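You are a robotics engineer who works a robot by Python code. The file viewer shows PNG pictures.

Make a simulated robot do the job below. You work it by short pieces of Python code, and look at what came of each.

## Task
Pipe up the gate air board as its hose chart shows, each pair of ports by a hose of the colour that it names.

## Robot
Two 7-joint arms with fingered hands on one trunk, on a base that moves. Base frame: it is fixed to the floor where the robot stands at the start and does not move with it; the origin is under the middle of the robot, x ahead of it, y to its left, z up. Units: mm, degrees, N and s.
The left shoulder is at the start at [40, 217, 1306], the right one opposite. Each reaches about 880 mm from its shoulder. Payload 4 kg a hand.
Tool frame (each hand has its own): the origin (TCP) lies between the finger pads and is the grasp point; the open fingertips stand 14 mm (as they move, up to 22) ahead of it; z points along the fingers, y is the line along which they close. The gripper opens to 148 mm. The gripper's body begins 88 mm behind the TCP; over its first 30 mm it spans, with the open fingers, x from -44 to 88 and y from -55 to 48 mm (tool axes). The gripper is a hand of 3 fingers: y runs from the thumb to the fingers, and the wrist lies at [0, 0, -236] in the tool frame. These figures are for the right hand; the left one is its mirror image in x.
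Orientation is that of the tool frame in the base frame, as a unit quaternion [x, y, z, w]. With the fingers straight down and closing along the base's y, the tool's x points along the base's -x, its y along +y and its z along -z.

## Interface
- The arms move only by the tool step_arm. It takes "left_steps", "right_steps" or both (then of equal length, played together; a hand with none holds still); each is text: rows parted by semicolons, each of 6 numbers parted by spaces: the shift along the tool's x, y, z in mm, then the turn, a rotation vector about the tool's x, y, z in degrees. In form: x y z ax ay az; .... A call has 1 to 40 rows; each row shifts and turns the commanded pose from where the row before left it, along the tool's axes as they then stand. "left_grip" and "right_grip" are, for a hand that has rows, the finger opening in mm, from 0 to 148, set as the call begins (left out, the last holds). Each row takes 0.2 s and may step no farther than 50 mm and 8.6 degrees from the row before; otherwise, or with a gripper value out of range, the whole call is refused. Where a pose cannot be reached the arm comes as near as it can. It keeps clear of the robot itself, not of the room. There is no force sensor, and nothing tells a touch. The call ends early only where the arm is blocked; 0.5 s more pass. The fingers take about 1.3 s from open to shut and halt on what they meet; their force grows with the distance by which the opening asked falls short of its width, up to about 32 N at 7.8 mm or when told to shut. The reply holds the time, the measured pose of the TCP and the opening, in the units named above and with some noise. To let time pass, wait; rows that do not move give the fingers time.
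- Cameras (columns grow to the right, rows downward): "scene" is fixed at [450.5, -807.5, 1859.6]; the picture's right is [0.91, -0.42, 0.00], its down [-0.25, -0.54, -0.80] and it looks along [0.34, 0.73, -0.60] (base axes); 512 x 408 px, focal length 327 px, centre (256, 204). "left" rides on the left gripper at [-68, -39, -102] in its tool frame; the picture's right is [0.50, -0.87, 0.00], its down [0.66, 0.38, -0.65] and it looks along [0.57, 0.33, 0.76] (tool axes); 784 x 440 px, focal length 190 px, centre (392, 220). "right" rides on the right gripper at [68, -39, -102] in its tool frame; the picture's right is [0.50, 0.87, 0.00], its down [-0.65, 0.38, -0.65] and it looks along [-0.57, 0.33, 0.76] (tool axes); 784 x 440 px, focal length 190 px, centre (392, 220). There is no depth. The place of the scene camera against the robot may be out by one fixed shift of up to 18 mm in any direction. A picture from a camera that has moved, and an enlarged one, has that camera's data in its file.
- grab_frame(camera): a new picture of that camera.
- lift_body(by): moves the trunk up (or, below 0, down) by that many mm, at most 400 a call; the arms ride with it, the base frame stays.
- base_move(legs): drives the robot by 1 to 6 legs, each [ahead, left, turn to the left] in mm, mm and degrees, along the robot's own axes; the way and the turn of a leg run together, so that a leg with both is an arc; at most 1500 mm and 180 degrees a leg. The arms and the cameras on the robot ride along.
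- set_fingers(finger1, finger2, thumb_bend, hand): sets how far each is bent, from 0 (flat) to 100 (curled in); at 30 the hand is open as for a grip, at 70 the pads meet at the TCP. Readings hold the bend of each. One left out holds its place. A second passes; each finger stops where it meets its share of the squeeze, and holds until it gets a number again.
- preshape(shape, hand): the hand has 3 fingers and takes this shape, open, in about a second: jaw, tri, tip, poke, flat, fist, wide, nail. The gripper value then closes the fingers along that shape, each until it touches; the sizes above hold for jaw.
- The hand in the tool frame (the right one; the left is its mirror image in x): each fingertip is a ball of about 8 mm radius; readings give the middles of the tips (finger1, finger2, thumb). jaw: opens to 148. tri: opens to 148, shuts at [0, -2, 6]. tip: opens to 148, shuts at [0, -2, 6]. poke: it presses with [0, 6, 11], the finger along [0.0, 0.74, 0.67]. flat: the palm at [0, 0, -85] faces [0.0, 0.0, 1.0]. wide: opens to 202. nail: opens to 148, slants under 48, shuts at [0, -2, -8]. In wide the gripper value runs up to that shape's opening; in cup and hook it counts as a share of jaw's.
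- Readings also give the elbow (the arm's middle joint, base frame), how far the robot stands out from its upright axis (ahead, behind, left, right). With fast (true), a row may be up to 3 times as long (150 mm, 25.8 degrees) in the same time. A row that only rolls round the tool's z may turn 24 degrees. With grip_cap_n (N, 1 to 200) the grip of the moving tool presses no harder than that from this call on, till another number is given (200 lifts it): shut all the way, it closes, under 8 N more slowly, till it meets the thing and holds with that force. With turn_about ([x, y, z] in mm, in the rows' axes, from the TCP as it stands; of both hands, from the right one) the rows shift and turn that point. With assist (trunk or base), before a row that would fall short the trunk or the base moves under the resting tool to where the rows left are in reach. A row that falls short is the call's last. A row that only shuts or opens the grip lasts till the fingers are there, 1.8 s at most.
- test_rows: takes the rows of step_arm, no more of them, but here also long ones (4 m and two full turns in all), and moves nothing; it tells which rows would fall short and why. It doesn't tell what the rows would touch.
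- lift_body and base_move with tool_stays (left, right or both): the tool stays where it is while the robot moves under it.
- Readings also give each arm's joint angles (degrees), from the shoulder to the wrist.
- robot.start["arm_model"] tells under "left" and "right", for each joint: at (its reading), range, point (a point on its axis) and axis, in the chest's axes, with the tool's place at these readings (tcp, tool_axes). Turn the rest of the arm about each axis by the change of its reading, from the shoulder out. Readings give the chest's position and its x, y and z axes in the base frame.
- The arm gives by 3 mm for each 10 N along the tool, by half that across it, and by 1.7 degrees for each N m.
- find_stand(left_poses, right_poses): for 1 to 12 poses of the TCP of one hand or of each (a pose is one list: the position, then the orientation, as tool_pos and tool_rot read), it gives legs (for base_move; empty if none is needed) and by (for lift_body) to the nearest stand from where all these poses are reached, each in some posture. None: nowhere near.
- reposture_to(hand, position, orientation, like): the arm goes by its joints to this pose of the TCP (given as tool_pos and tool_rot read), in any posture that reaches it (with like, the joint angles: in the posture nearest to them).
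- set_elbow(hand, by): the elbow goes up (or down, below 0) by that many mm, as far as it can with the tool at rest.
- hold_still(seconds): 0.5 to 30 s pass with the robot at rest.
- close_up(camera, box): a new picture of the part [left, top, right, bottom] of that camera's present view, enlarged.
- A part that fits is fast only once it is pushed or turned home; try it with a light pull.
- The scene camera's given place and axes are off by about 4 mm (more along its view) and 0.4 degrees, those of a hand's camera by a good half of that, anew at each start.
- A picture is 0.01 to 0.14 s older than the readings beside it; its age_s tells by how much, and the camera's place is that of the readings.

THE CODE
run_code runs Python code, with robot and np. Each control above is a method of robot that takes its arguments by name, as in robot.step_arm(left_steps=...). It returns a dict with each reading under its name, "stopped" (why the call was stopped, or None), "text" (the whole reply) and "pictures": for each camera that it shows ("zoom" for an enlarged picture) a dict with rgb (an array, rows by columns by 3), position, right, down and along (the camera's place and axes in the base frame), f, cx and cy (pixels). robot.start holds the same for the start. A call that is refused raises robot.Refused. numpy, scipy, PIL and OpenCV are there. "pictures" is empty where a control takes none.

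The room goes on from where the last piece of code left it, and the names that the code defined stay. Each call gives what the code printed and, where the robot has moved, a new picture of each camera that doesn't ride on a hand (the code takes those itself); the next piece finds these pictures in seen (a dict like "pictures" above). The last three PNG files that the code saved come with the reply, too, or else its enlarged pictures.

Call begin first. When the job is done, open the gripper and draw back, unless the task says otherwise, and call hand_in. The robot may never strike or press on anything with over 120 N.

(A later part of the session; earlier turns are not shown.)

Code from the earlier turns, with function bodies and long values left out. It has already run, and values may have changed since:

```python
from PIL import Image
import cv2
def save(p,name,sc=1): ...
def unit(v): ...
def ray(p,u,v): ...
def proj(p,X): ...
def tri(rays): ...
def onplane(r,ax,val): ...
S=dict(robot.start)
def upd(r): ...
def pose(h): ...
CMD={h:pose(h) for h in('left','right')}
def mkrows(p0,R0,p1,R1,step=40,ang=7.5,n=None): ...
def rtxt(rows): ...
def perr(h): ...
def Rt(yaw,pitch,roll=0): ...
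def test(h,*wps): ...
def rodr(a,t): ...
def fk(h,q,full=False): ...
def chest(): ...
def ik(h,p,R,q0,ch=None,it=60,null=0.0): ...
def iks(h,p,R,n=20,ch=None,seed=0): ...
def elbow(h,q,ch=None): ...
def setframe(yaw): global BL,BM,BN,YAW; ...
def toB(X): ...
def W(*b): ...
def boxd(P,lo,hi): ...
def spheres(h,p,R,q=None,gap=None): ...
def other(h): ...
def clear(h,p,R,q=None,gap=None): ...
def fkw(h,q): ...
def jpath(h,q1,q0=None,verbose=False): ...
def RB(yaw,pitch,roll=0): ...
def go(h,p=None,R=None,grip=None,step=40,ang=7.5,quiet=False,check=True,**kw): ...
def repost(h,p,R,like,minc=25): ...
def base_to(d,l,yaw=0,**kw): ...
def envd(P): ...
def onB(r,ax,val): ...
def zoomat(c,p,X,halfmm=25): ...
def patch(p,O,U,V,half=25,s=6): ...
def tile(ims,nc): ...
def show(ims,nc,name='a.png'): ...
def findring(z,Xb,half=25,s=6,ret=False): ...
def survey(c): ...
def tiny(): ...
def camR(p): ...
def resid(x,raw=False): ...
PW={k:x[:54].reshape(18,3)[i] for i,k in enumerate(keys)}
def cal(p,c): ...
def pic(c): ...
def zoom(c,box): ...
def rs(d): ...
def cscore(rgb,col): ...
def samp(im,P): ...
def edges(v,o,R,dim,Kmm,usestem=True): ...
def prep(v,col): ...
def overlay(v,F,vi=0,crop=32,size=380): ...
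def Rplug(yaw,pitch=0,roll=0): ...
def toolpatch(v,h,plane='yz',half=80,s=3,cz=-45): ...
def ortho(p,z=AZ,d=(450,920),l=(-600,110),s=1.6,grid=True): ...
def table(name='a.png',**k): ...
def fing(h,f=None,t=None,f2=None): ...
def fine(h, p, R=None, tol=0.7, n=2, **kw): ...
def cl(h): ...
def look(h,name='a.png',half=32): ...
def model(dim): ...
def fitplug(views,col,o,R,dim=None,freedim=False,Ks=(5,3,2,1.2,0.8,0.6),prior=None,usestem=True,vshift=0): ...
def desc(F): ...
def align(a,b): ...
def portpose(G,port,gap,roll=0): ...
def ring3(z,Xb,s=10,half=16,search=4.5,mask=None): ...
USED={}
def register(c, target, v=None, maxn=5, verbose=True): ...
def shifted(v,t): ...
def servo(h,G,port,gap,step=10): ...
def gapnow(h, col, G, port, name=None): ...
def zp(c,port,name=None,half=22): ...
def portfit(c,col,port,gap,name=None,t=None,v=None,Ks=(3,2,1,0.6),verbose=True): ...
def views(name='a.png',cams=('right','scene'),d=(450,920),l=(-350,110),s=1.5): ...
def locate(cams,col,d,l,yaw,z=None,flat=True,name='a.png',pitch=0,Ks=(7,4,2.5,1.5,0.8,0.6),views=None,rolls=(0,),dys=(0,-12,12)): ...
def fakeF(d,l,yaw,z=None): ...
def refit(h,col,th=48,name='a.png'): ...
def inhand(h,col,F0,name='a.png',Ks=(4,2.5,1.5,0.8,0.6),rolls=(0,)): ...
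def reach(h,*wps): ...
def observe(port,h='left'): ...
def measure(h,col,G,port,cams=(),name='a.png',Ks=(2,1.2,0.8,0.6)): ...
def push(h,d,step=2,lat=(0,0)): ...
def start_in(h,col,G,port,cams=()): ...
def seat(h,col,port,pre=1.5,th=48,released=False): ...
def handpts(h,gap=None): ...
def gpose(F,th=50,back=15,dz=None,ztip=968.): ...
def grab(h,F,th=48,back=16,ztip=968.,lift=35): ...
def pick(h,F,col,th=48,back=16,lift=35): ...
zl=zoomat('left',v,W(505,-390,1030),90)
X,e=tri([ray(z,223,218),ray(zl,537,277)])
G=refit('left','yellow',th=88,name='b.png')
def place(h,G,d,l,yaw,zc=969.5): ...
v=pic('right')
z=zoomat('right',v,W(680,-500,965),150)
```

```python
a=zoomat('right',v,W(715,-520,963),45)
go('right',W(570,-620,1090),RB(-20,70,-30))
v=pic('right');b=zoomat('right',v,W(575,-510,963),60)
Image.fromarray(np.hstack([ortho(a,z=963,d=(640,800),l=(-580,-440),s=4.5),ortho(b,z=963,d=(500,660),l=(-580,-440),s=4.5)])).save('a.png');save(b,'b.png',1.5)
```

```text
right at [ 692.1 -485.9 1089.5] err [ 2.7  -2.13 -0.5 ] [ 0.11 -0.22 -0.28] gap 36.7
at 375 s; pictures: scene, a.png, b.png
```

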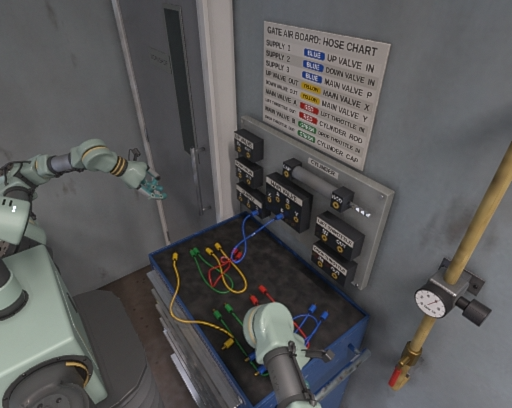

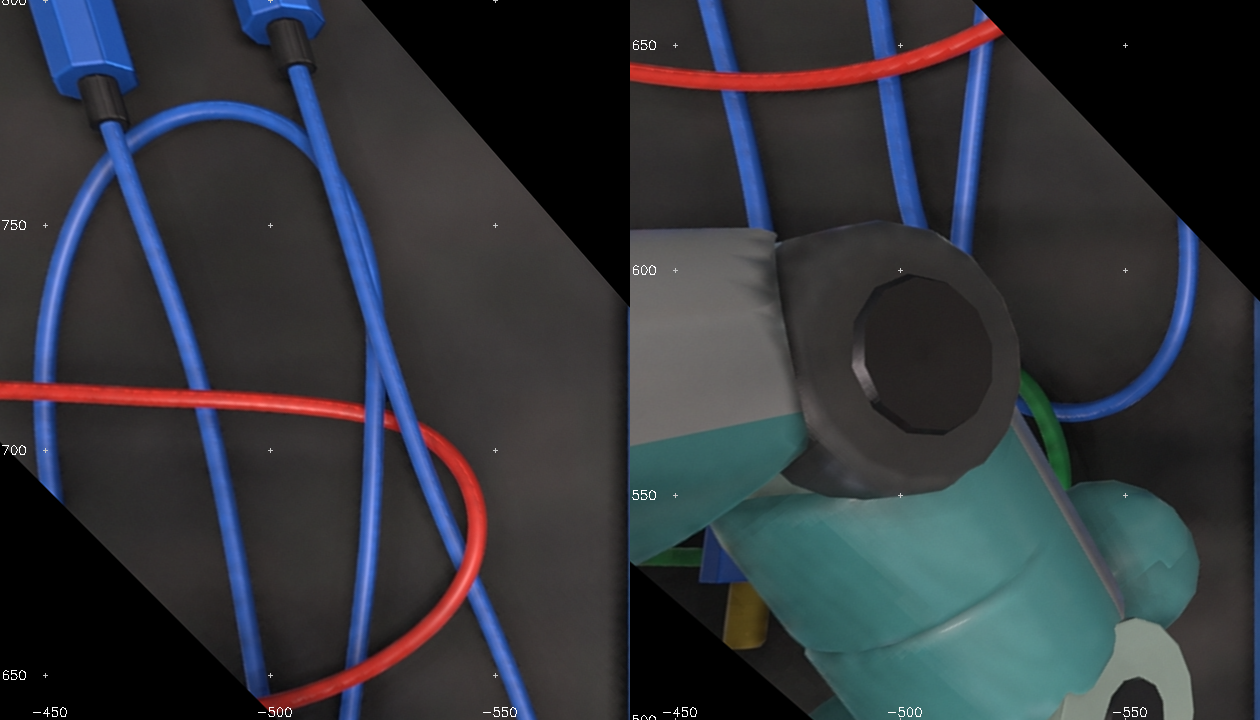

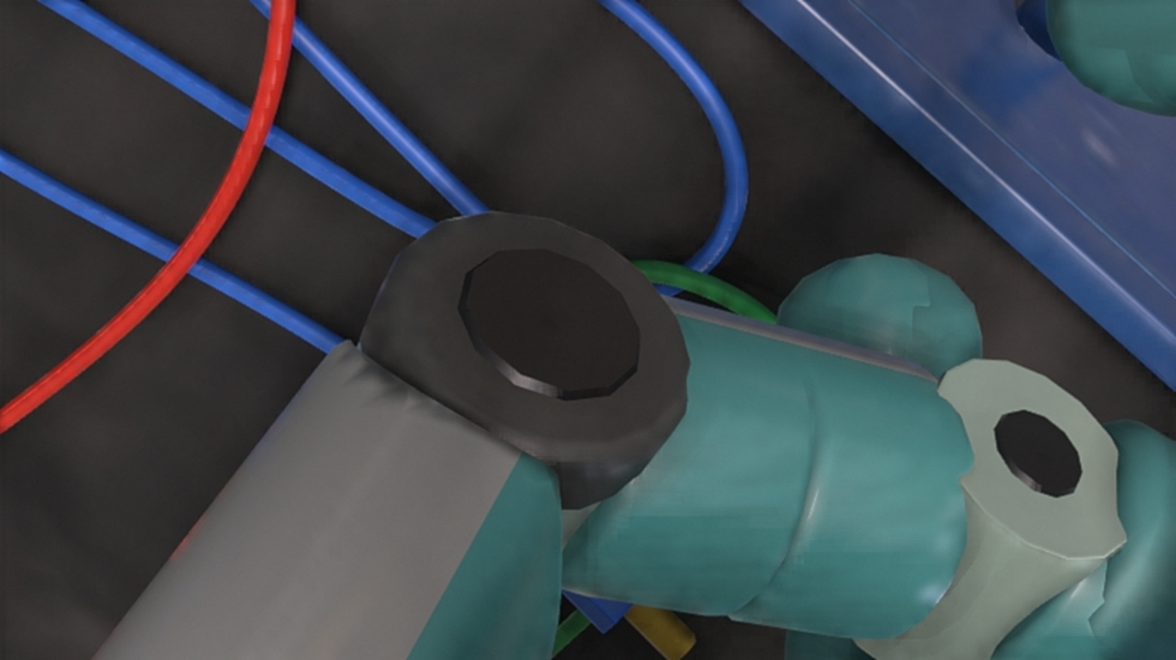

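```python
go('right',W(480,-600,1080),RB(0,70,-40))
v=pic('right');b=zoomat('right',v,W(570,-505,963),55);save(b,'a.png',1.5)
```

```text
Traceback (most recent call last):
  File "code77", line 1, in <module>
    go('right',W(480,-600,1080),RB(0,70,-40))
    ~~^^^^^^^^^^^^^^^^^^^^^^^^^^^^^^^^^^^^^^^
  File "code13", line 9, in go
    if 'every row is in reach' not in t: raise RuntimeError(t.split('\n')[0])
                                         ^^^^^^^^^^^^^^^^^^^^^^^^^^^^^^^^^^^^
RuntimeError: right hand would fall short: row 4 (row 4: joint 4 at its end (1 is at the shoulder); short by 5.0 mm and 1.0 degrees; the last pose is in reach with the trunk moved by -50.0 mm; with assist the robot looks for a place from which the rows are in reach)
at 375 s; pictures: scene
```

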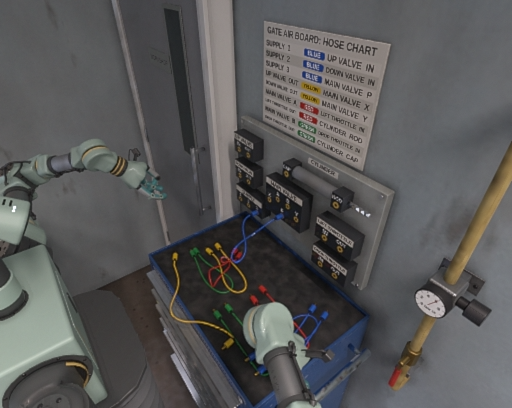

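```python
go('right',W(545,-480,1070),RB(0,80,0))
v=pic('right');b=zoomat('right',v,W(570,-505,963),55);save(b,'a.png',1.5)
```

```text
right at [ 637.6 -353.8 1067.5] err [ 2.56 -1.45 -2.5 ] [-0.16 -0.05 -0.22] gap 36.7
at 377 s; pictures: scene, a.png
```

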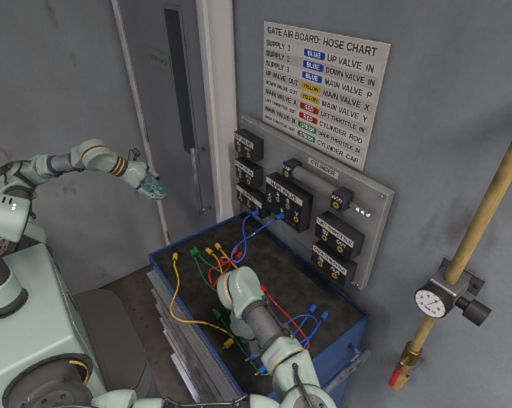

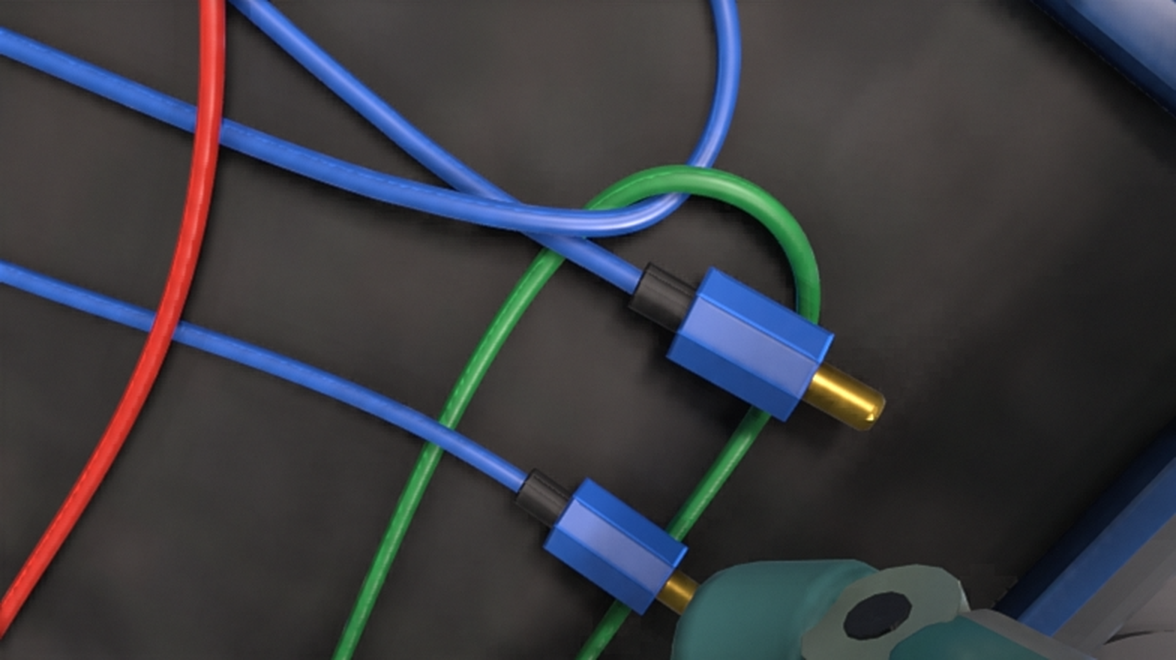

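```python
def hover(h,d,l,yaw,col,th=48,via=100,cams=None,z=None,back=42,**k):
    p,R=gpose(fakeF(d,l,yaw),th=th);ph=p-back*R[:,2]
    if via: go(h,ph+[0,0,via],R,quiet=True)
    go(h,ph,R,quiet=True);print('joints',S[h+'_joint angles'],'clear',cl(h))
    return locate(cams or [h],col,d,l,yaw,z=z,**k)
go('right',W(600,-420,1150),RB(30,65),quiet=True);fing('right',61)
F=hover('right',667,-303,80,'red',th=55,via=60)
```

```text
fingers [61.0, 61.0, 100.0] [[21.7, 12.4, 6.3], [-21.8, 12.0, 4.7], [0.6, 28.3, -38.4]] 
joints [72.9, 28.5, -80.1, 88.1, -109.8, 68.6, -44.3] clear [ 34.  57. 105. 145. 206. 412.]
o=[ 666.39 -306.    965.99] yaw=84.8 pitch=0.9 roll=0.5 n=[85] ns=[30] rms=0.05 med=0.03 inl 85
at 382 s; pictures: scene, a.png
```

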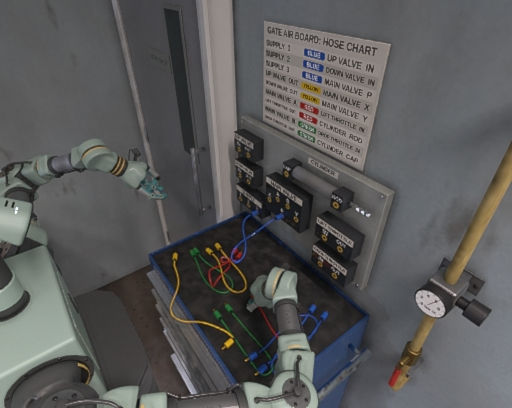

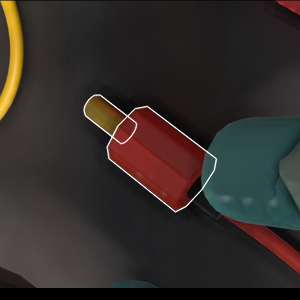

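```python
grab('right',F,th=55,back=14)
wps=[(W(665,-370,1100),RB(75,45)),(W(680,-470,1200),RB(50,35)),(W(700,-520,1330),RB(30,25)),(W(700,-520,1430),RB(20,20)),(W(700,-510,1540),RB(15,15))]
print(test('right',*wps).split('\n')[0]);print([clear('right',*w).min().round() for w in wps])
for w in wps[:3]: go('right',*w,step=15,ang=4,quiet=True)
def lookat(X,half=120,cams=('scene','left'),name='a.png'):
    ims=[]
    for c in cams:
        z=zoomat(c,pic(c),W(X),half)
        if z is not None: ims.append(z['rgb'])
    if name: show(ims,len(ims),name)
    return ims
lookat((680,-490,1000),cams=('scene','right'))
```

```text
at grasp [ 0.84 -1.8   0.59] pinch width 28.6 [0.1  6.75 6.  ]
every row is in reach
[np.float64(111.0), np.float64(133.0), np.float64(120.0), np.float64(135.0), np.float64(162.0)]
at 397 s; pictures: scene, a.png
```

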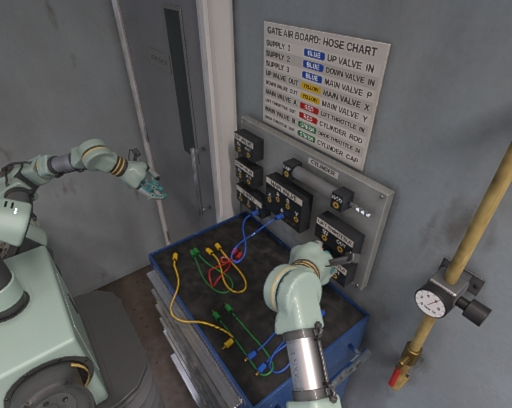

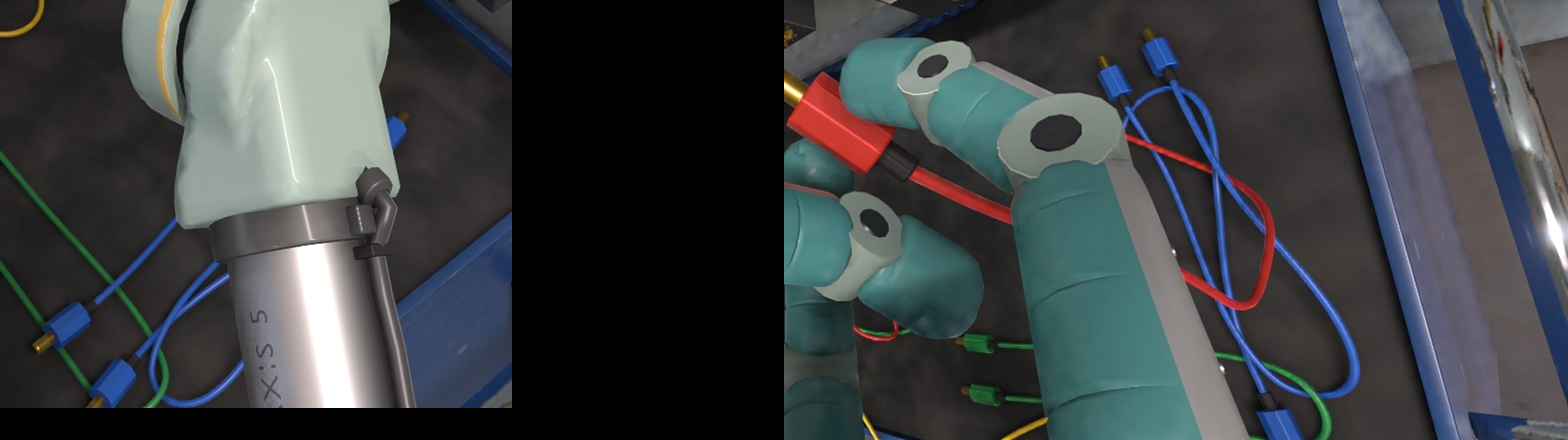

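```python
go('left',W(560,-130,1230),RB(-50,35,20),quiet=True)
go('right',*wps[3],step=12,ang=4,quiet=True);a=lookat((690,-490,1010),cams=('left',),name=None)
go('right',*wps[4],step=10,ang=4,quiet=True);b=lookat((690,-490,1010),cams=('left',),name=None);show(a+b,2)
```

```text
at 410 s; pictures: scene, a.png
```

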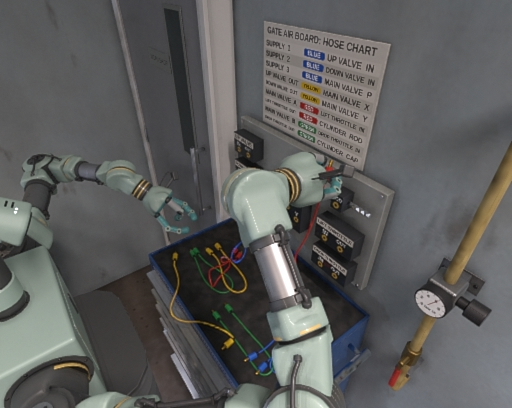

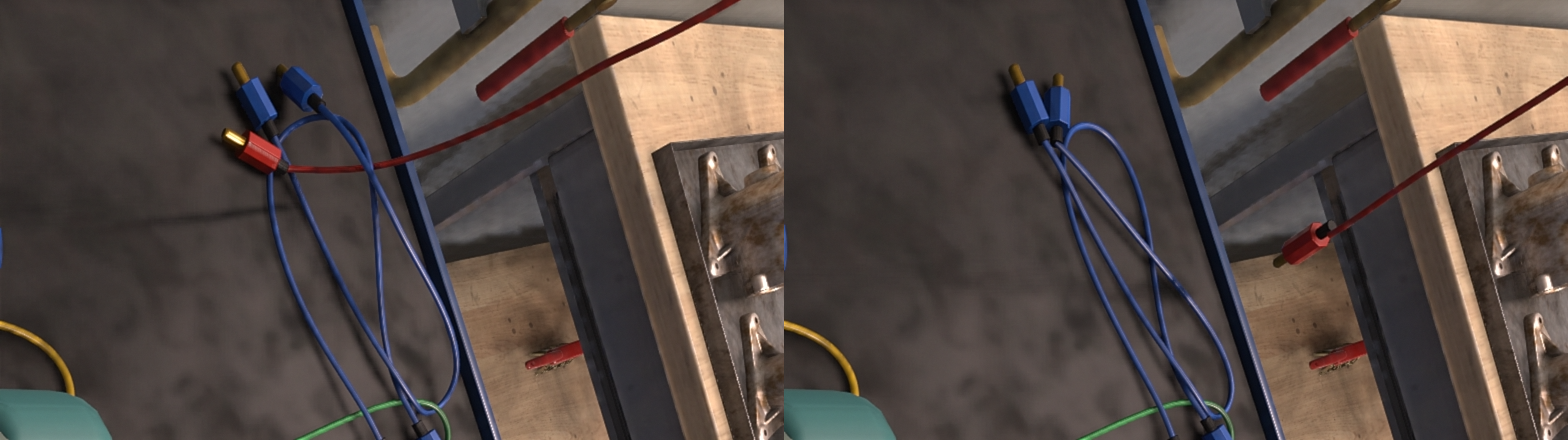

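```python
go('left',W(540,30,1250),RB(-35,35,20),quiet=True)
wps=[(W(740,-300,1550),RB(50,20)),(W(785,-235,1530),RB(60,20)),(W(785,-240,1470),RB(60,22)),(W(785,-340,1370),RB(60,28)),(W(700,-370,1240),RB(55,40)),(W(640,-345,1110),RB(70,50)),(W(628,-300,1020),RB(90,55))]
print(test('right',*wps).split('\n')[0]);print([clear('right',*w).min().round() for w in wps])
go('right',*wps[0],step=15,ang=4,quiet=True);go('right',*wps[1],step=8,ang=4,quiet=True);upd(robot.hold_still(seconds=2))
lookat((760,-290,1020),half=130)
```

```text
every row is in reach
[np.float64(128.0), np.float64(70.0), np.float64(69.0), np.float64(42.0), np.float64(107.0), np.float64(133.0), np.float64(43.0)]
at 428 s; pictures: scene, a.png
```

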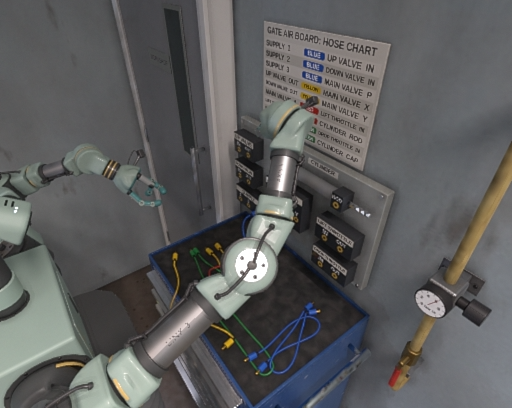

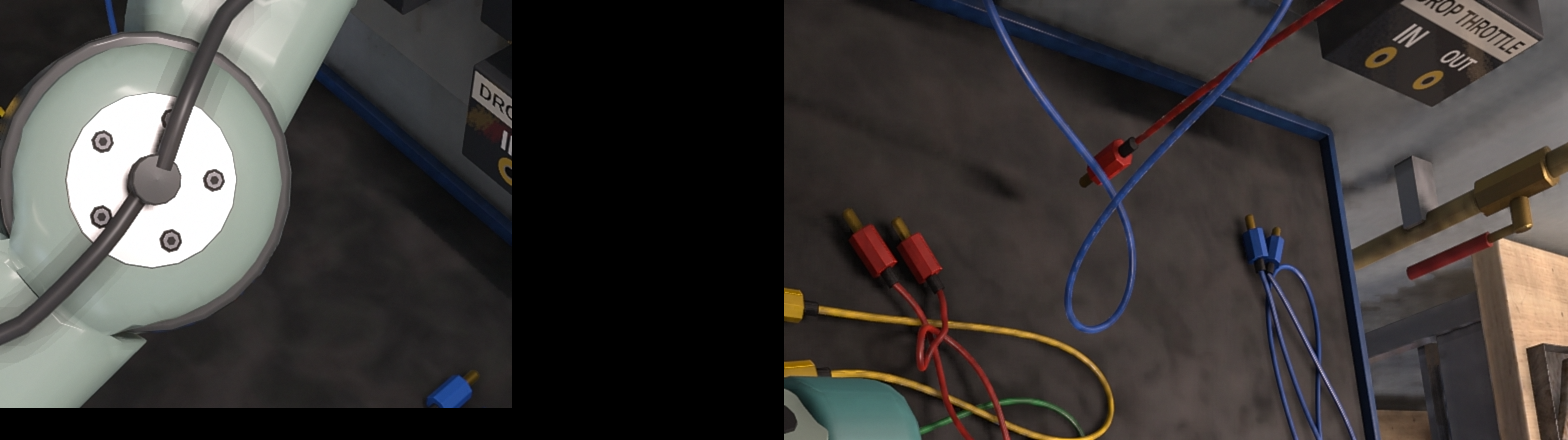

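```python
go('right',W(785,-260,1470),RB(60,22),step=10,ang=4,quiet=True)
for w in wps[3:]: go('right',*w,step=15,ang=4,quiet=True)
G=refit('right','red',th=58,name=None)
place('right',G,630,-280,90)
go('right',W(560,-420,1150),RB(45,55),quiet=True);go('right',W(540,-640,1200),RB(0,55),quiet=True)
table(s=1.4)
```

```text
inhand th=68.3 side=-14.7 back=11.8 dx=3.8 tips above axis=0.1 ot=[ 0.92 -4.79 10.64] n=[69] ns=[34] inl=46 med=0.10
at 456 s; pictures: scene, a.png
```

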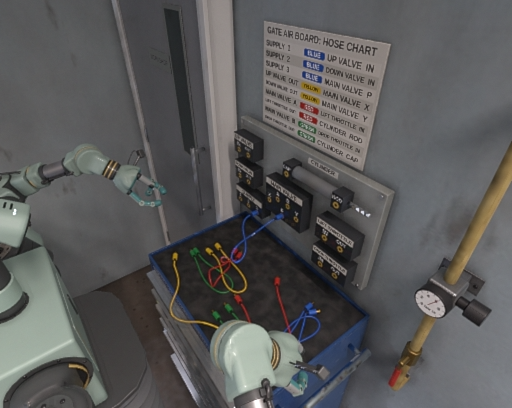

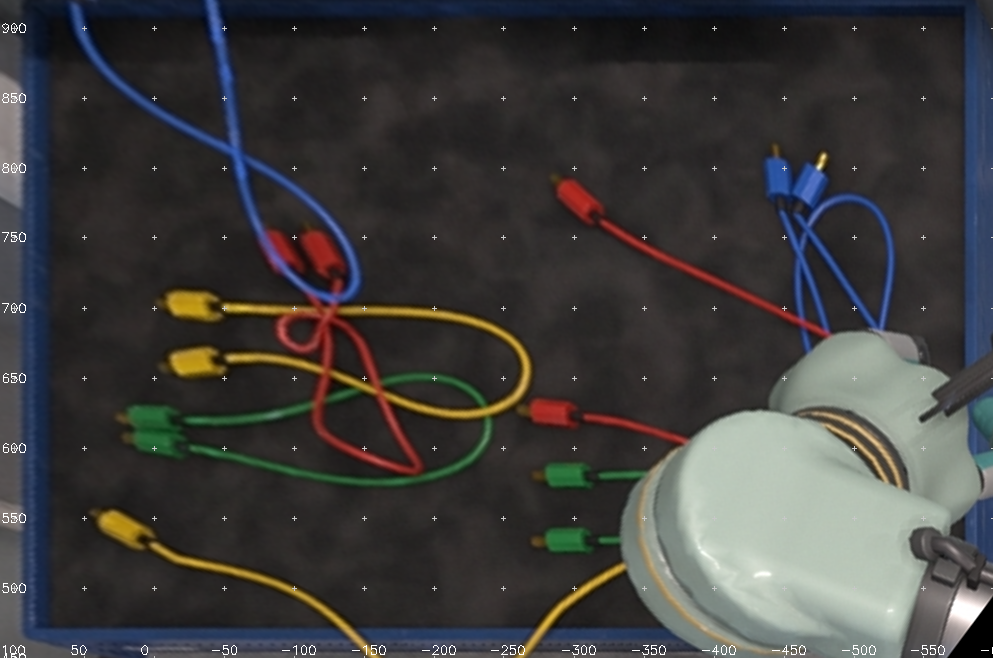

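```python
go('right',W(600,-380,1230),RB(0,70,-20),quiet=True)
v=pic('right');z=zoomat('right',v,W(660,-480,965),170);Image.fromarray(ortho(z,z=963,d=(480,850),l=(-600,-250),s=2.4)).save('a.png')
```

```text
at 458 s; pictures: scene, a.png
```

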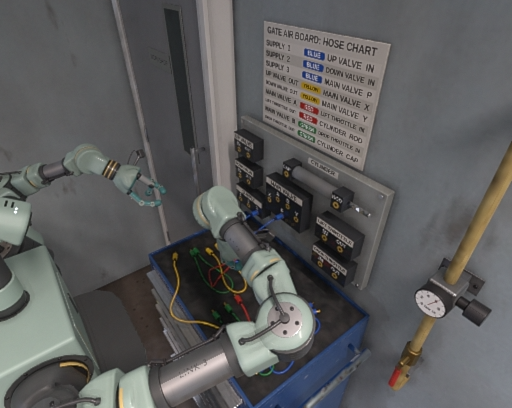

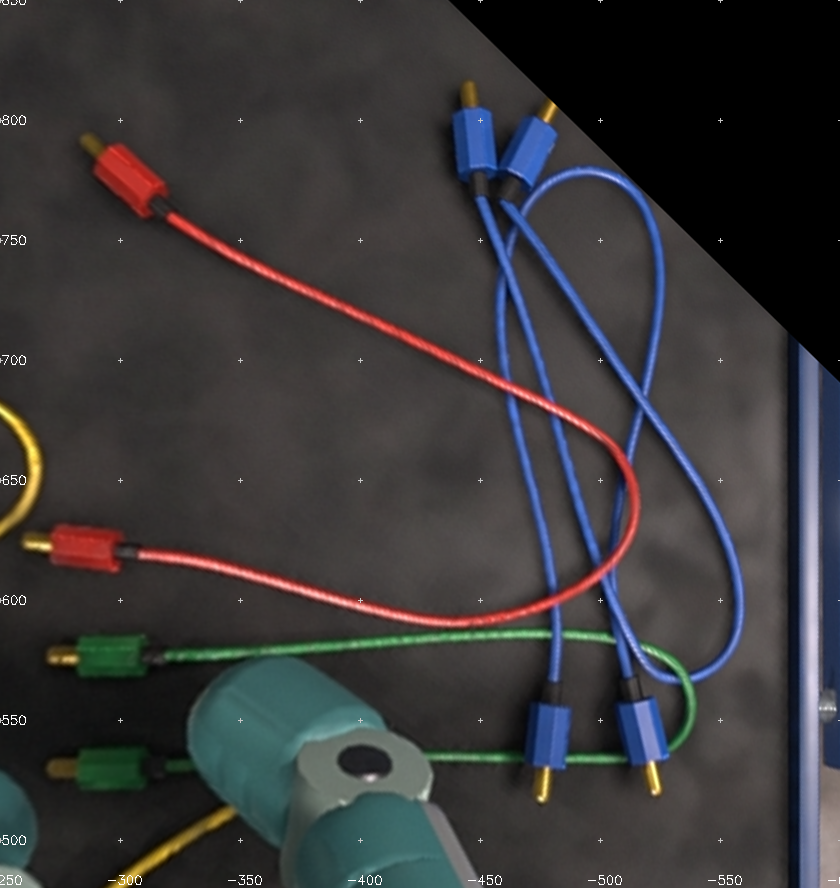

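```python
def slide(h,F,dd,dl,dyaw=0,th=55,at=12):
    upd(robot.set_fingers(hand=h,finger1=69,finger2=69))
    a=F['R'][:,0];R=Rt(np.degrees(np.arctan2(a[1],a[0])),th);c=F['o']-at*a;c[2]=988
    p=c-R@np.array([0,5,6.]);go(h,p,R,step=12,quiet=True);e=perr(h)[0];go(h,p-e,R,quiet=True);e0=perr(h)[0][2]
    for i in range(6):
        go(h,CMD[h][0]-[0,0,2],quiet=True);e=perr(h)[0][2]-e0
        if e>2.4: break
    pm,Rm=pose(h);print('slide contact',e.round(1),[toB(pm+Rm@t).round(1) for t in S[h+'_fingertips'][:2]])
    go(h,CMD[h][0]+W(dd,dl,0),rodr([0,0,1],np.radians(dyaw))@CMD[h][1],step=6,ang=3,quiet=True)
    go(h,CMD[h][0]+[0,0,14],step=10,quiet=True);upd(robot.set_fingers(hand=h,finger1=61,finger2=61))
F=hover('right',800,-475,-25,'blue',th=50,via=60)
slide('right',F,-8,-38,15,th=50,at=10)
F=hover('right',793,-511,-12,'blue',th=48,via=0,name='b.png')
```

```text
joints [92.4, 15.9, -115.0, 84.8, -153.2, 87.3, 82.6] clear [ 33.  56.  80. 109. 176. 361.]
o=[ 795.35 -474.48  966.07] yaw=-26.1 pitch=1.7 roll=1.4 n=[72] ns=[30] rms=0.05 med=0.05 inl 72
slide contact 2.6 [array([ 783. , -479. ,  983.2]), array([ 791.1, -463.7,  982.4])]
joints [93.2, 28.2, -116.6, 96.9, -158.8, 76.7, 79.6] clear [ 33.  56.  93. 124. 129. 432.]
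o=[ 796.82 -514.68  965.48] yaw=23.8 pitch=1.8 roll=-0.4 n=[81] ns=[22] rms=0.05 med=0.02 inl 79
at 474 s; pictures: scene, a.png, b.png
```

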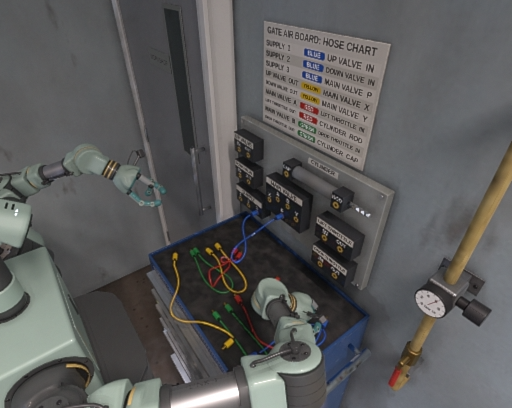

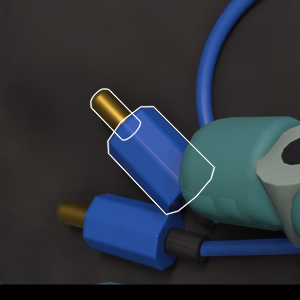

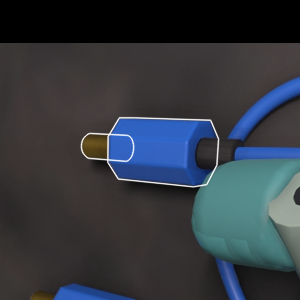

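```python
G=pick('right',F,'blue',th=42,back=17)
wps=[(W(740,-530,1120),RB(15,42)),(W(680,-520,1240),RB(10,40)),(W(660,-510,1380),RB(10,35)),(W(660,-500,1460),RB(10,30)),(W(660,-490,1560),RB(10,25))]
print(test('right',*wps).split('\n')[0]);print([clear('right',*w).min().round() for w in wps])
go('left',W(560,-130,1230),RB(-50,35,20),quiet=True)
ims=[]
for i,w in enumerate(wps[:4]):
    go('right',*w,step=25,ang=5,quiet=True)
    if i>=2: ims+=lookat((620,-500,1000),cams=('left',),name=None)
show(ims,2,'b.png')
```

```text
at grasp [-0.41 -0.37  0.62] pinch width 26.5 [6.3  4.1  5.55]
inhand th=38.2 side=3.5 back=21.2 dx=-0.6 tips above axis=3.5 ot=[ 6.59 -5.46 24.72] n=[48] ns=[15] inl=42 med=0.04
every row is in reach
[np.float64(90.0), np.float64(156.0), np.float64(175.0), np.float64(180.0), np.float64(202.0)]
at 489 s; pictures: scene, a.png, b.png
```

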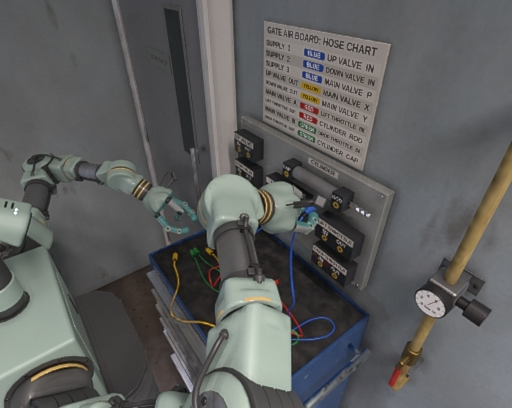

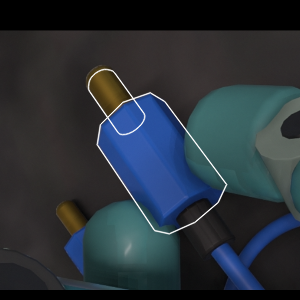

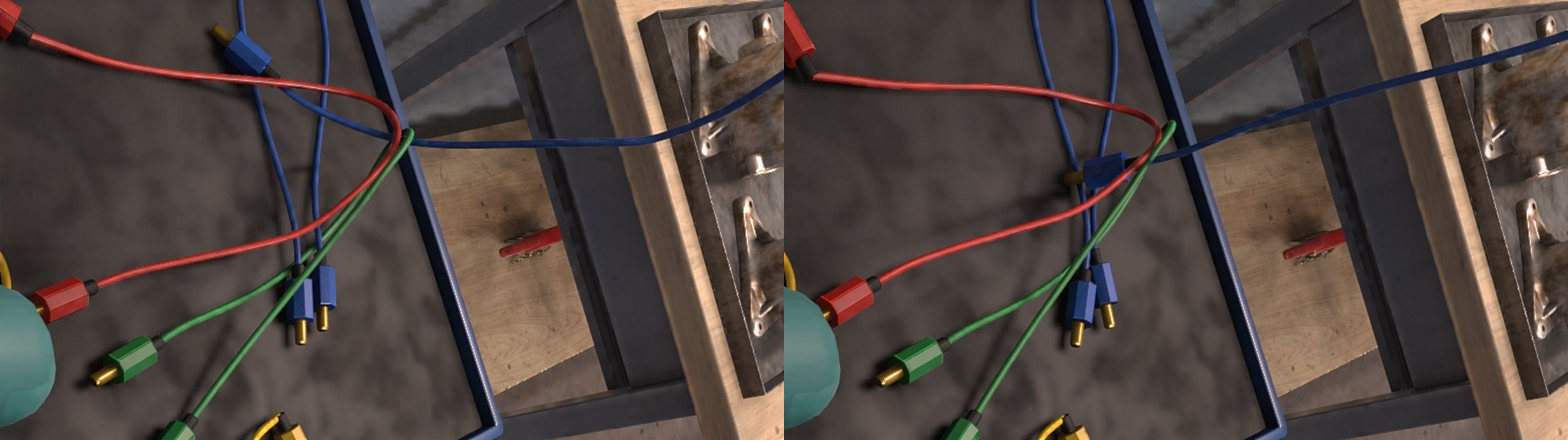

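```python
ims=[]
for w in [(W(660,-500,1510),RB(10,28)),(W(660,-500,1565),RB(10,25))]:
    go('right',*w,step=15,ang=5,quiet=True);ims+=lookat((620,-500,1020),cams=('left',),name=None)
show(ims,2,'b.png')
```

```text
at 494 s; pictures: scene, b.png
```

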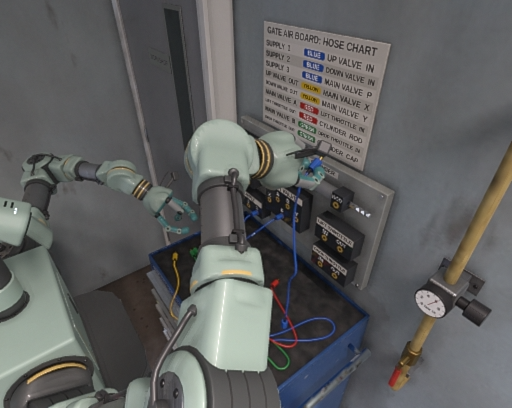

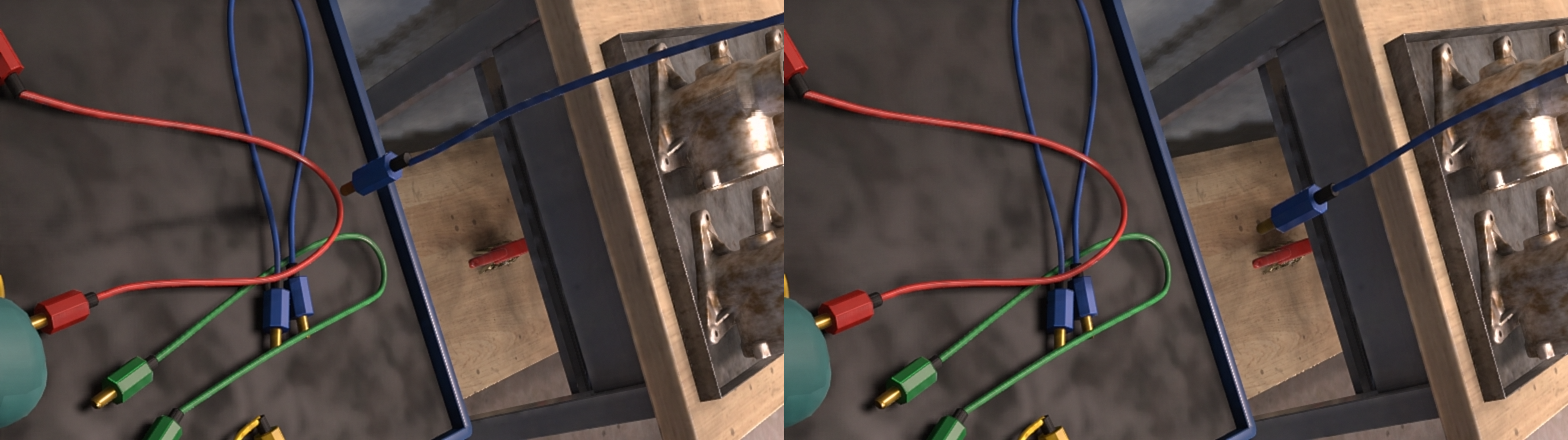

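```python
go('right',W(575,-510,1565),RB(5,25),step=15,quiet=True);go('left',W(560,-60,1250),RB(-40,35,20),quiet=True)
base_to(105,-10)
G=inhand('right','blue',G,name=None,rolls=(0,-12,12))
wps=[(W(575,-200,1490),RB(0,28)),(W(620,-100,1400),RB(0,35)),(W(700,0,1250),RB(0,42))]
print(test('right',*wps,portpose(G,'S1',60)).split('\n')[0])
ims=lookat((540,-190,1030),cams=('left','scene'))
```

```text
base [108.87  -8.17] 0.1525751881064057 None
inhand th=45.3 side=0.4 back=19.7 dx=-0.1 tips above axis=1.7 ot=[ 6.24 -8.41 20.91] n=[48] ns=[15] inl=44 med=0.06
every row is in reach
at 506 s; pictures: scene, a.png
```

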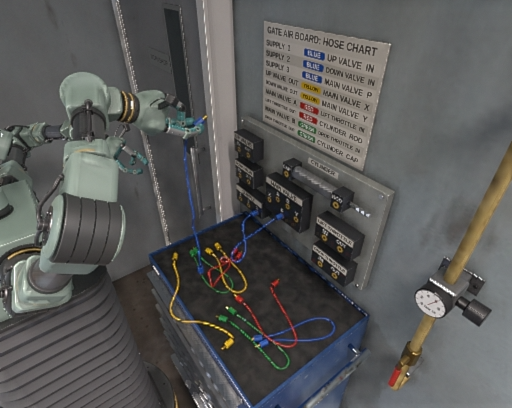

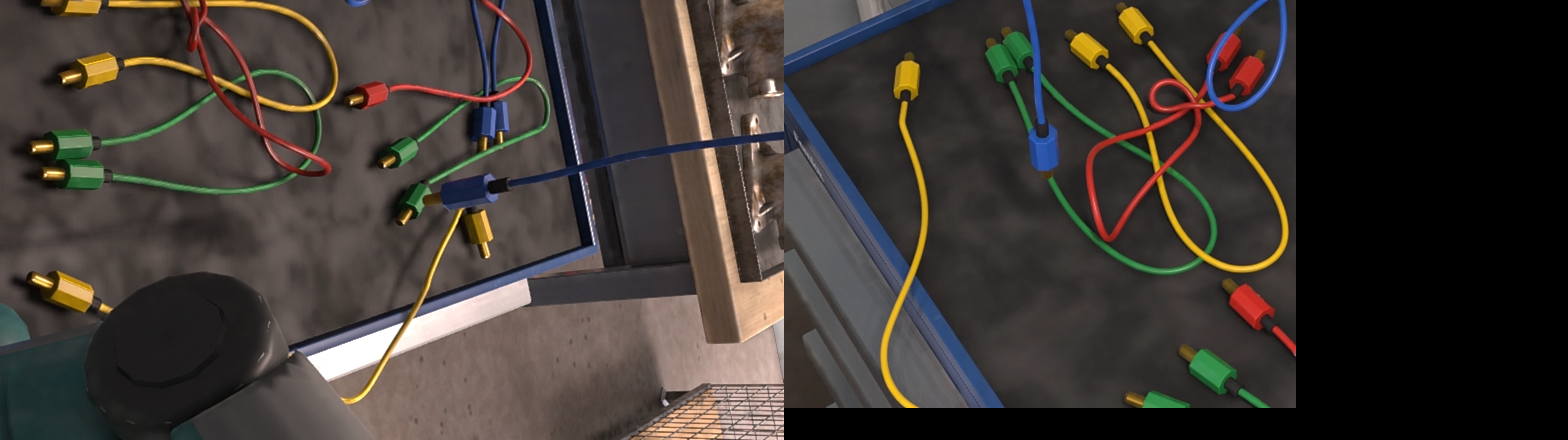

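```python
for w in [(W(575,-200,1470),RB(0,28)),(W(590,-90,1390),RB(0,35)),(W(690,10,1240),RB(0,42))]: go('right',*w,step=20,ang=5,quiet=True)
G=inhand('right','blue',G,name=None,rolls=(0,-12,12))
go('right',*portpose(G,'S1',45),step=25,quiet=True)
observe('S1')
G=inhand('right','blue',G,name=None);G=measure('right','blue',G,'S1',cams=('left',));print(cl('right'),cl('left'))
```

```text
inhand th=54.1 side=5.3 back=21.6 dx=-2.9 tips above axis=11.0 ot=[ 5.26 -6.77 27.51] n=[67] ns=[32] inl=63 med=0.02
observer (-160, 190, 0) [87.5, 65.7, -107.8, 108.7, -87.3, 3.7, -32.8]
inhand th=52.2 side=3.9 back=22.3 dx=-1.0 tips above axis=6.0 ot=[ 6.68 -9.52 24.26] n=[63] ns=[32] inl=59 med=0.05
tip-port [-31.75  -2.14   4.85] (own [-31.48  -1.84   4.33]) yaw 1.1 up -1.6 th 52.4 n [62, 56] ns [32, 30] med 0.07 t [-0.2  0.4  0.4]
[145. 168.  58.  70. 470. 147.] [158. 176. 205.  99. 883. 147.]
at 519 s; pictures: scene, a.png
```

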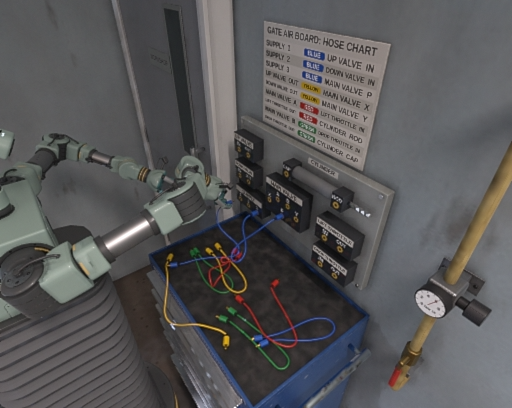

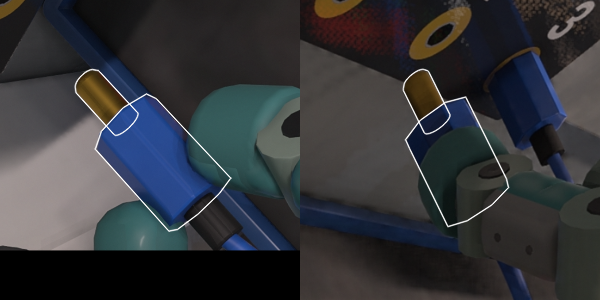

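```python
G=start_in('right','blue',G,'S1',('left',));import shutil;shutil.copy('a.png','b.png')
F=seat('right','blue','S1')
```

```text
tip-port [-4.3   0.04  0.65] (own [-4.42 -1.01  2.39]) yaw 1.2 up -0.6 th 52.0 n [50, 48] ns [24, 23] med 0.05 t [ 0.3 -0.   1.6]
tip-port [-4.27 -0.58  0.34] (own [-3.63 -0.53  0.22]) yaw 0.4 up -0.5 th 52.1 n [55, 44] ns [26, 21] med 0.09 t [1.2 0.3 1. ]
push 9.3 err [-0.4 -0.5  0.6]; push 5.5 err [-1.6 -1.5 -0.7]; 
push 1.5 err [-1.7  0.5  0.2]; S1 right front-port [-5.99  0.22 -0.14] yaw/up [-1.2   2.44] n [39] inl 38 t [-0.07  0.78  1.32]
push 10.0 err [-3.3  1.2  0.1]; gap 8.2 (18) | push 3.0 err [-8.1  1.3 -2.4]; gap 17.9 (17) | push 2.5 err [-6.4  0.3 -2.9]; gap 0.2 (37) | 
S1 right front-port [-3.59 -1.23  2.68] yaw/up [ 10.24 -13.23] n [51] inl 29 t [0.65 0.37 0.84]
S1 NOT SEATED
at 536 s; pictures: scene, b.png, a.png
```

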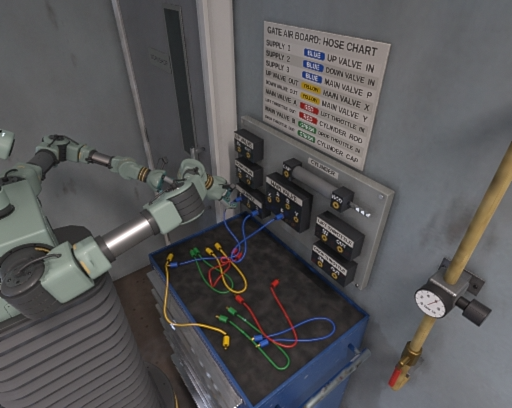

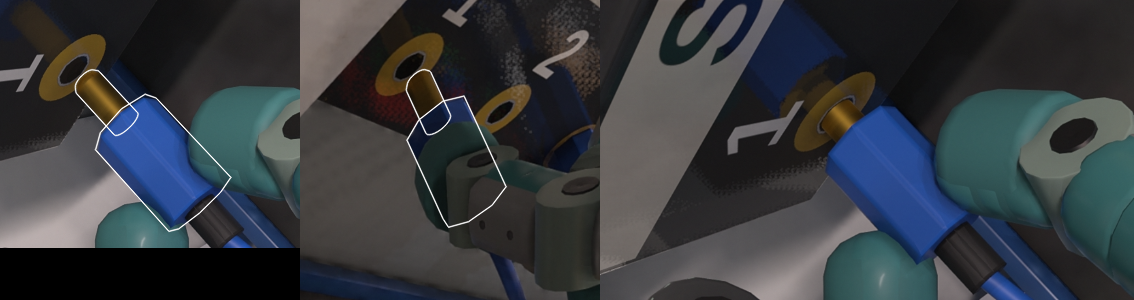

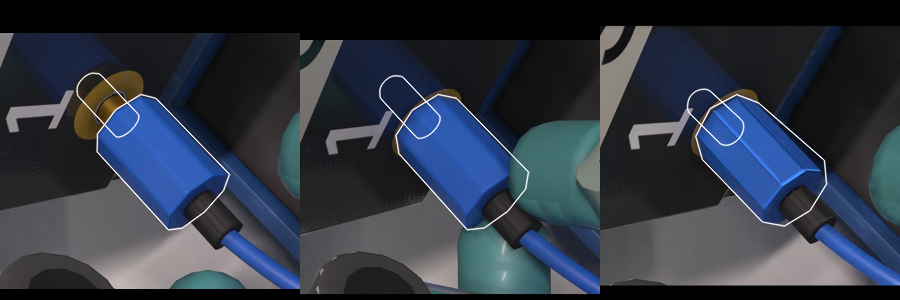

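```python
def portfit(c,col,port,gap=None,name=None,t=None,v=None,Ks=None,verbose=True,gaps=(0.2,3,5.8,8)):
    v=pic(c) if v is None else v
    if t is None: t=register(c,port,v,verbose=False)[0] if c!='scene' else np.zeros(3)
    z=prep(shifted(zoomat(c,v,PW[port]-14*BN,27),t),col)
    Fs=[fitplug([z],col,PW[port]-g*BN,Rplug(0,0,r),Ks=(1.8,1,0.6),usestem=False,prior=lambda o2,R2:np.r_[(toB(o2-PW[port])[1:])*1.0,toB(R2[:,0])[1:]*10]) for r in(0,22) for g in gaps]
    Fs=[F for F in Fs if F]
    if not Fs:
        print('no fit');return dict(im=cv2.resize(z['rgb'],(534,300)),gap=None,t=t,inl=0)
    def score(F):
        # inliers, those across the axis (the end faces) counted thrice
        e=F['E'][0];ax=proj(z,F['o']+F['R'][:,0])-proj(z,F['o']);ax=unit(ax)
        return F['inl']+2*(np.abs(e[:,6:8]@ax)>0.5).sum()*F['inl']/max(1,len(e))
    F=max(Fs,key=score);a=toB(F['R'][:,0]);F['gap']=-toB(F['o']-PW[port])[0];F['t']=t;F['im']=overlay(z,F,size=300)
    if verbose: print(port,c,'front-port',toB(F['o']-PW[port]),'yaw/up',np.degrees(a[1:]),'n',F['n'],'inl',F['inl'],'t',toB(t))
    if name: show([F['im']],1,name)
    return F
F=portfit('right','blue','S1');F2=portfit('left','blue','S1');show([F['im'],F2['im']],2,'b.png')
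if F['gap']<0.9: USED['S1']='blue'
def retreat(h,up=60,back=60): go(h,CMD[h][0]-back*BN+[0,0,up],quiet=True)
retreat('right');go('left',W(600,260,1230),RB(-40,30,20),quiet=True);go('right',W(640,-250,1300),RB(0,50),quiet=True);go('right',W(520,-500,1300),RB(0,50),quiet=True)
table(l=(-450,110),s=1.4)
```

```text
S1 right front-port [-0.85  0.28  0.21] yaw/up [ 4.9  -5.99] n [47] inl 31 t [0.64 0.37 0.84]
S1 left front-port [-0.7  -0.14  0.58] yaw/up [-0.26 -1.81] n [53] inl 39 t [ 0.36 -1.44 -0.43]
at 544 s; pictures: scene, b.png, a.png
```

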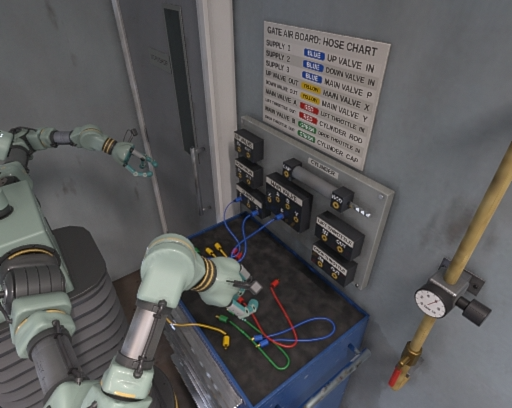

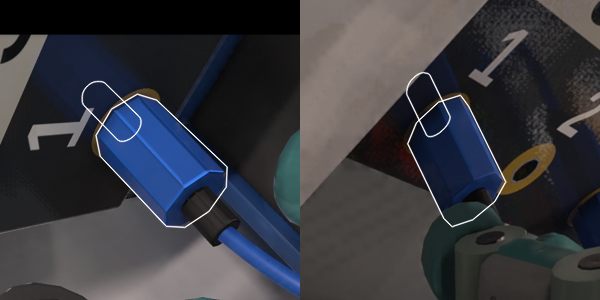

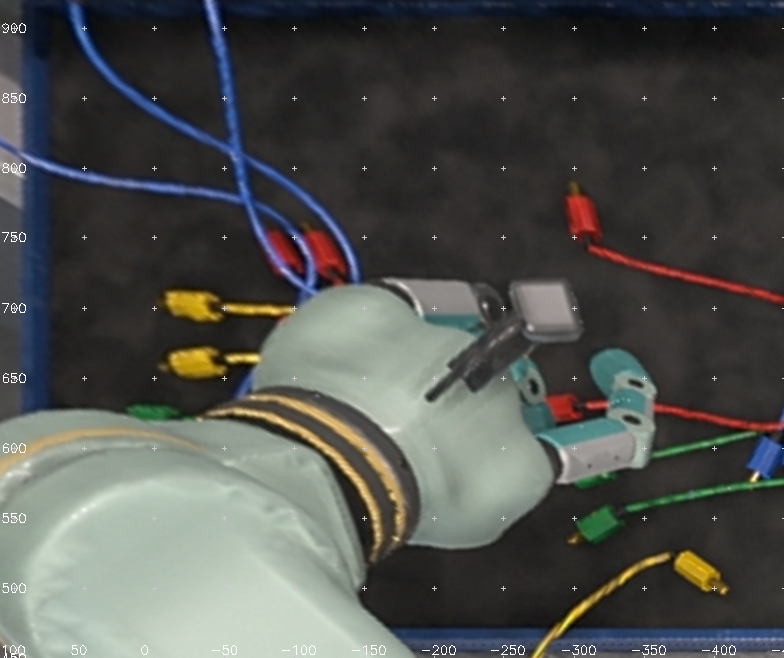

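```python
def overview(h='left',d=(450,850),l=(-300,110),name='a.png',s=1.8,X=None):
    v=pic(h);X=W(np.mean(d),np.mean(l),966) if X is None else W(X);z=zoomat(h,v,X,0.45*max(d[1]-d[0],l[1]-l[0]))
    Image.fromarray(ortho(v if z is None else z,z=967,d=d,l=l,s=s)).save(name)
go('left',W(560,60,1200),RB(-70,60,30),quiet=True)
overview(d=(420,800),l=(-280,110))
```

```text
at 547 s; pictures: scene, a.png
```

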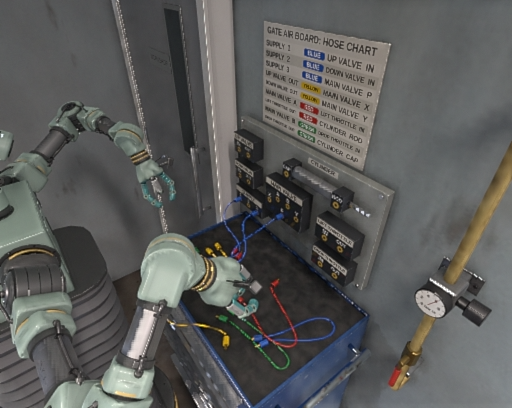

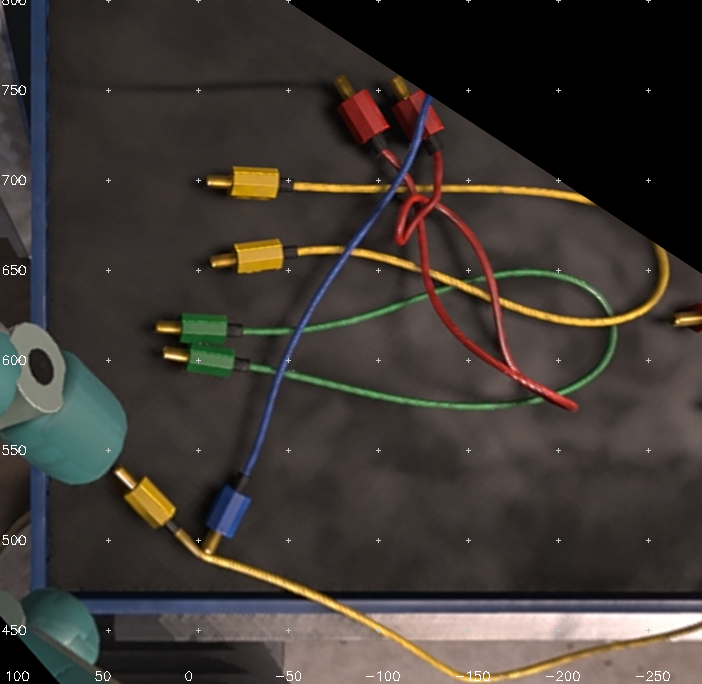

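```python
go('left',W(600,300,1300),RB(-40,35,20),quiet=True)
Gn=dict(ot=np.array([0,-7,20.]),Rt=np.column_stack([[0,-np.sin(.9),np.cos(.9)],[-1,0,0],np.cross([0,-np.sin(.9),np.cos(.9)],[-1,0,0])]))
p,R=gpose(fakeF(503,-11,157),th=50)
w0=(W(530,-120,1200),RB(70,65));w1=(p-42*R[:,2]+[0,0,90],R)
print(test('right',w0,w1,(p,R),(W(520,0,1100),RB(130,55)),(W(600,20,1250),RB(60,55)),portpose(Gn,'UI',80),portpose(Gn,'UI',0)).split('\n')[0]);print(S['right_joint angles'])
```

```text
every row is in reach
[154.5, 93.1, -114.0, 118.4, -127.3, 111.1, -10.0]
at 549 s; pictures: scene
```

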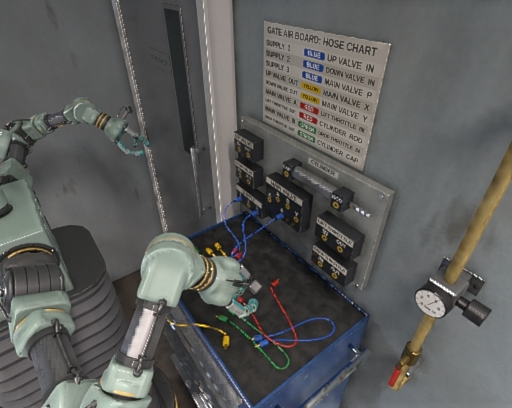

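```python
go('right',*w0,quiet=True)
F=hover('right',503,-11,157,'blue',th=50,via=90,name='b.png')
G=pick('right',F,'blue',th=50,back=16)
```

```text
joints [88.5, 15.2, -110.0, 73.4, -74.5, 96.3, -139.1] clear [ 31.  54. 120. 160. 415. 288.]
o=[511.12  -7.76 974.08] yaw=147.4 pitch=-11.8 roll=-10.3 n=[73] ns=[25] rms=0.20 med=0.07 inl 59
at grasp [0.66 0.05 0.86] pinch width 29.3 [-0.55  6.75  6.75]
inhand th=49.1 side=-5.3 back=19.0 dx=0.6 tips above axis=5.2 ot=[-1.66 -4.2  23.14] n=[49] ns=[28] inl=47 med=0.07
at 562 s; pictures: scene, b.png, a.png
```

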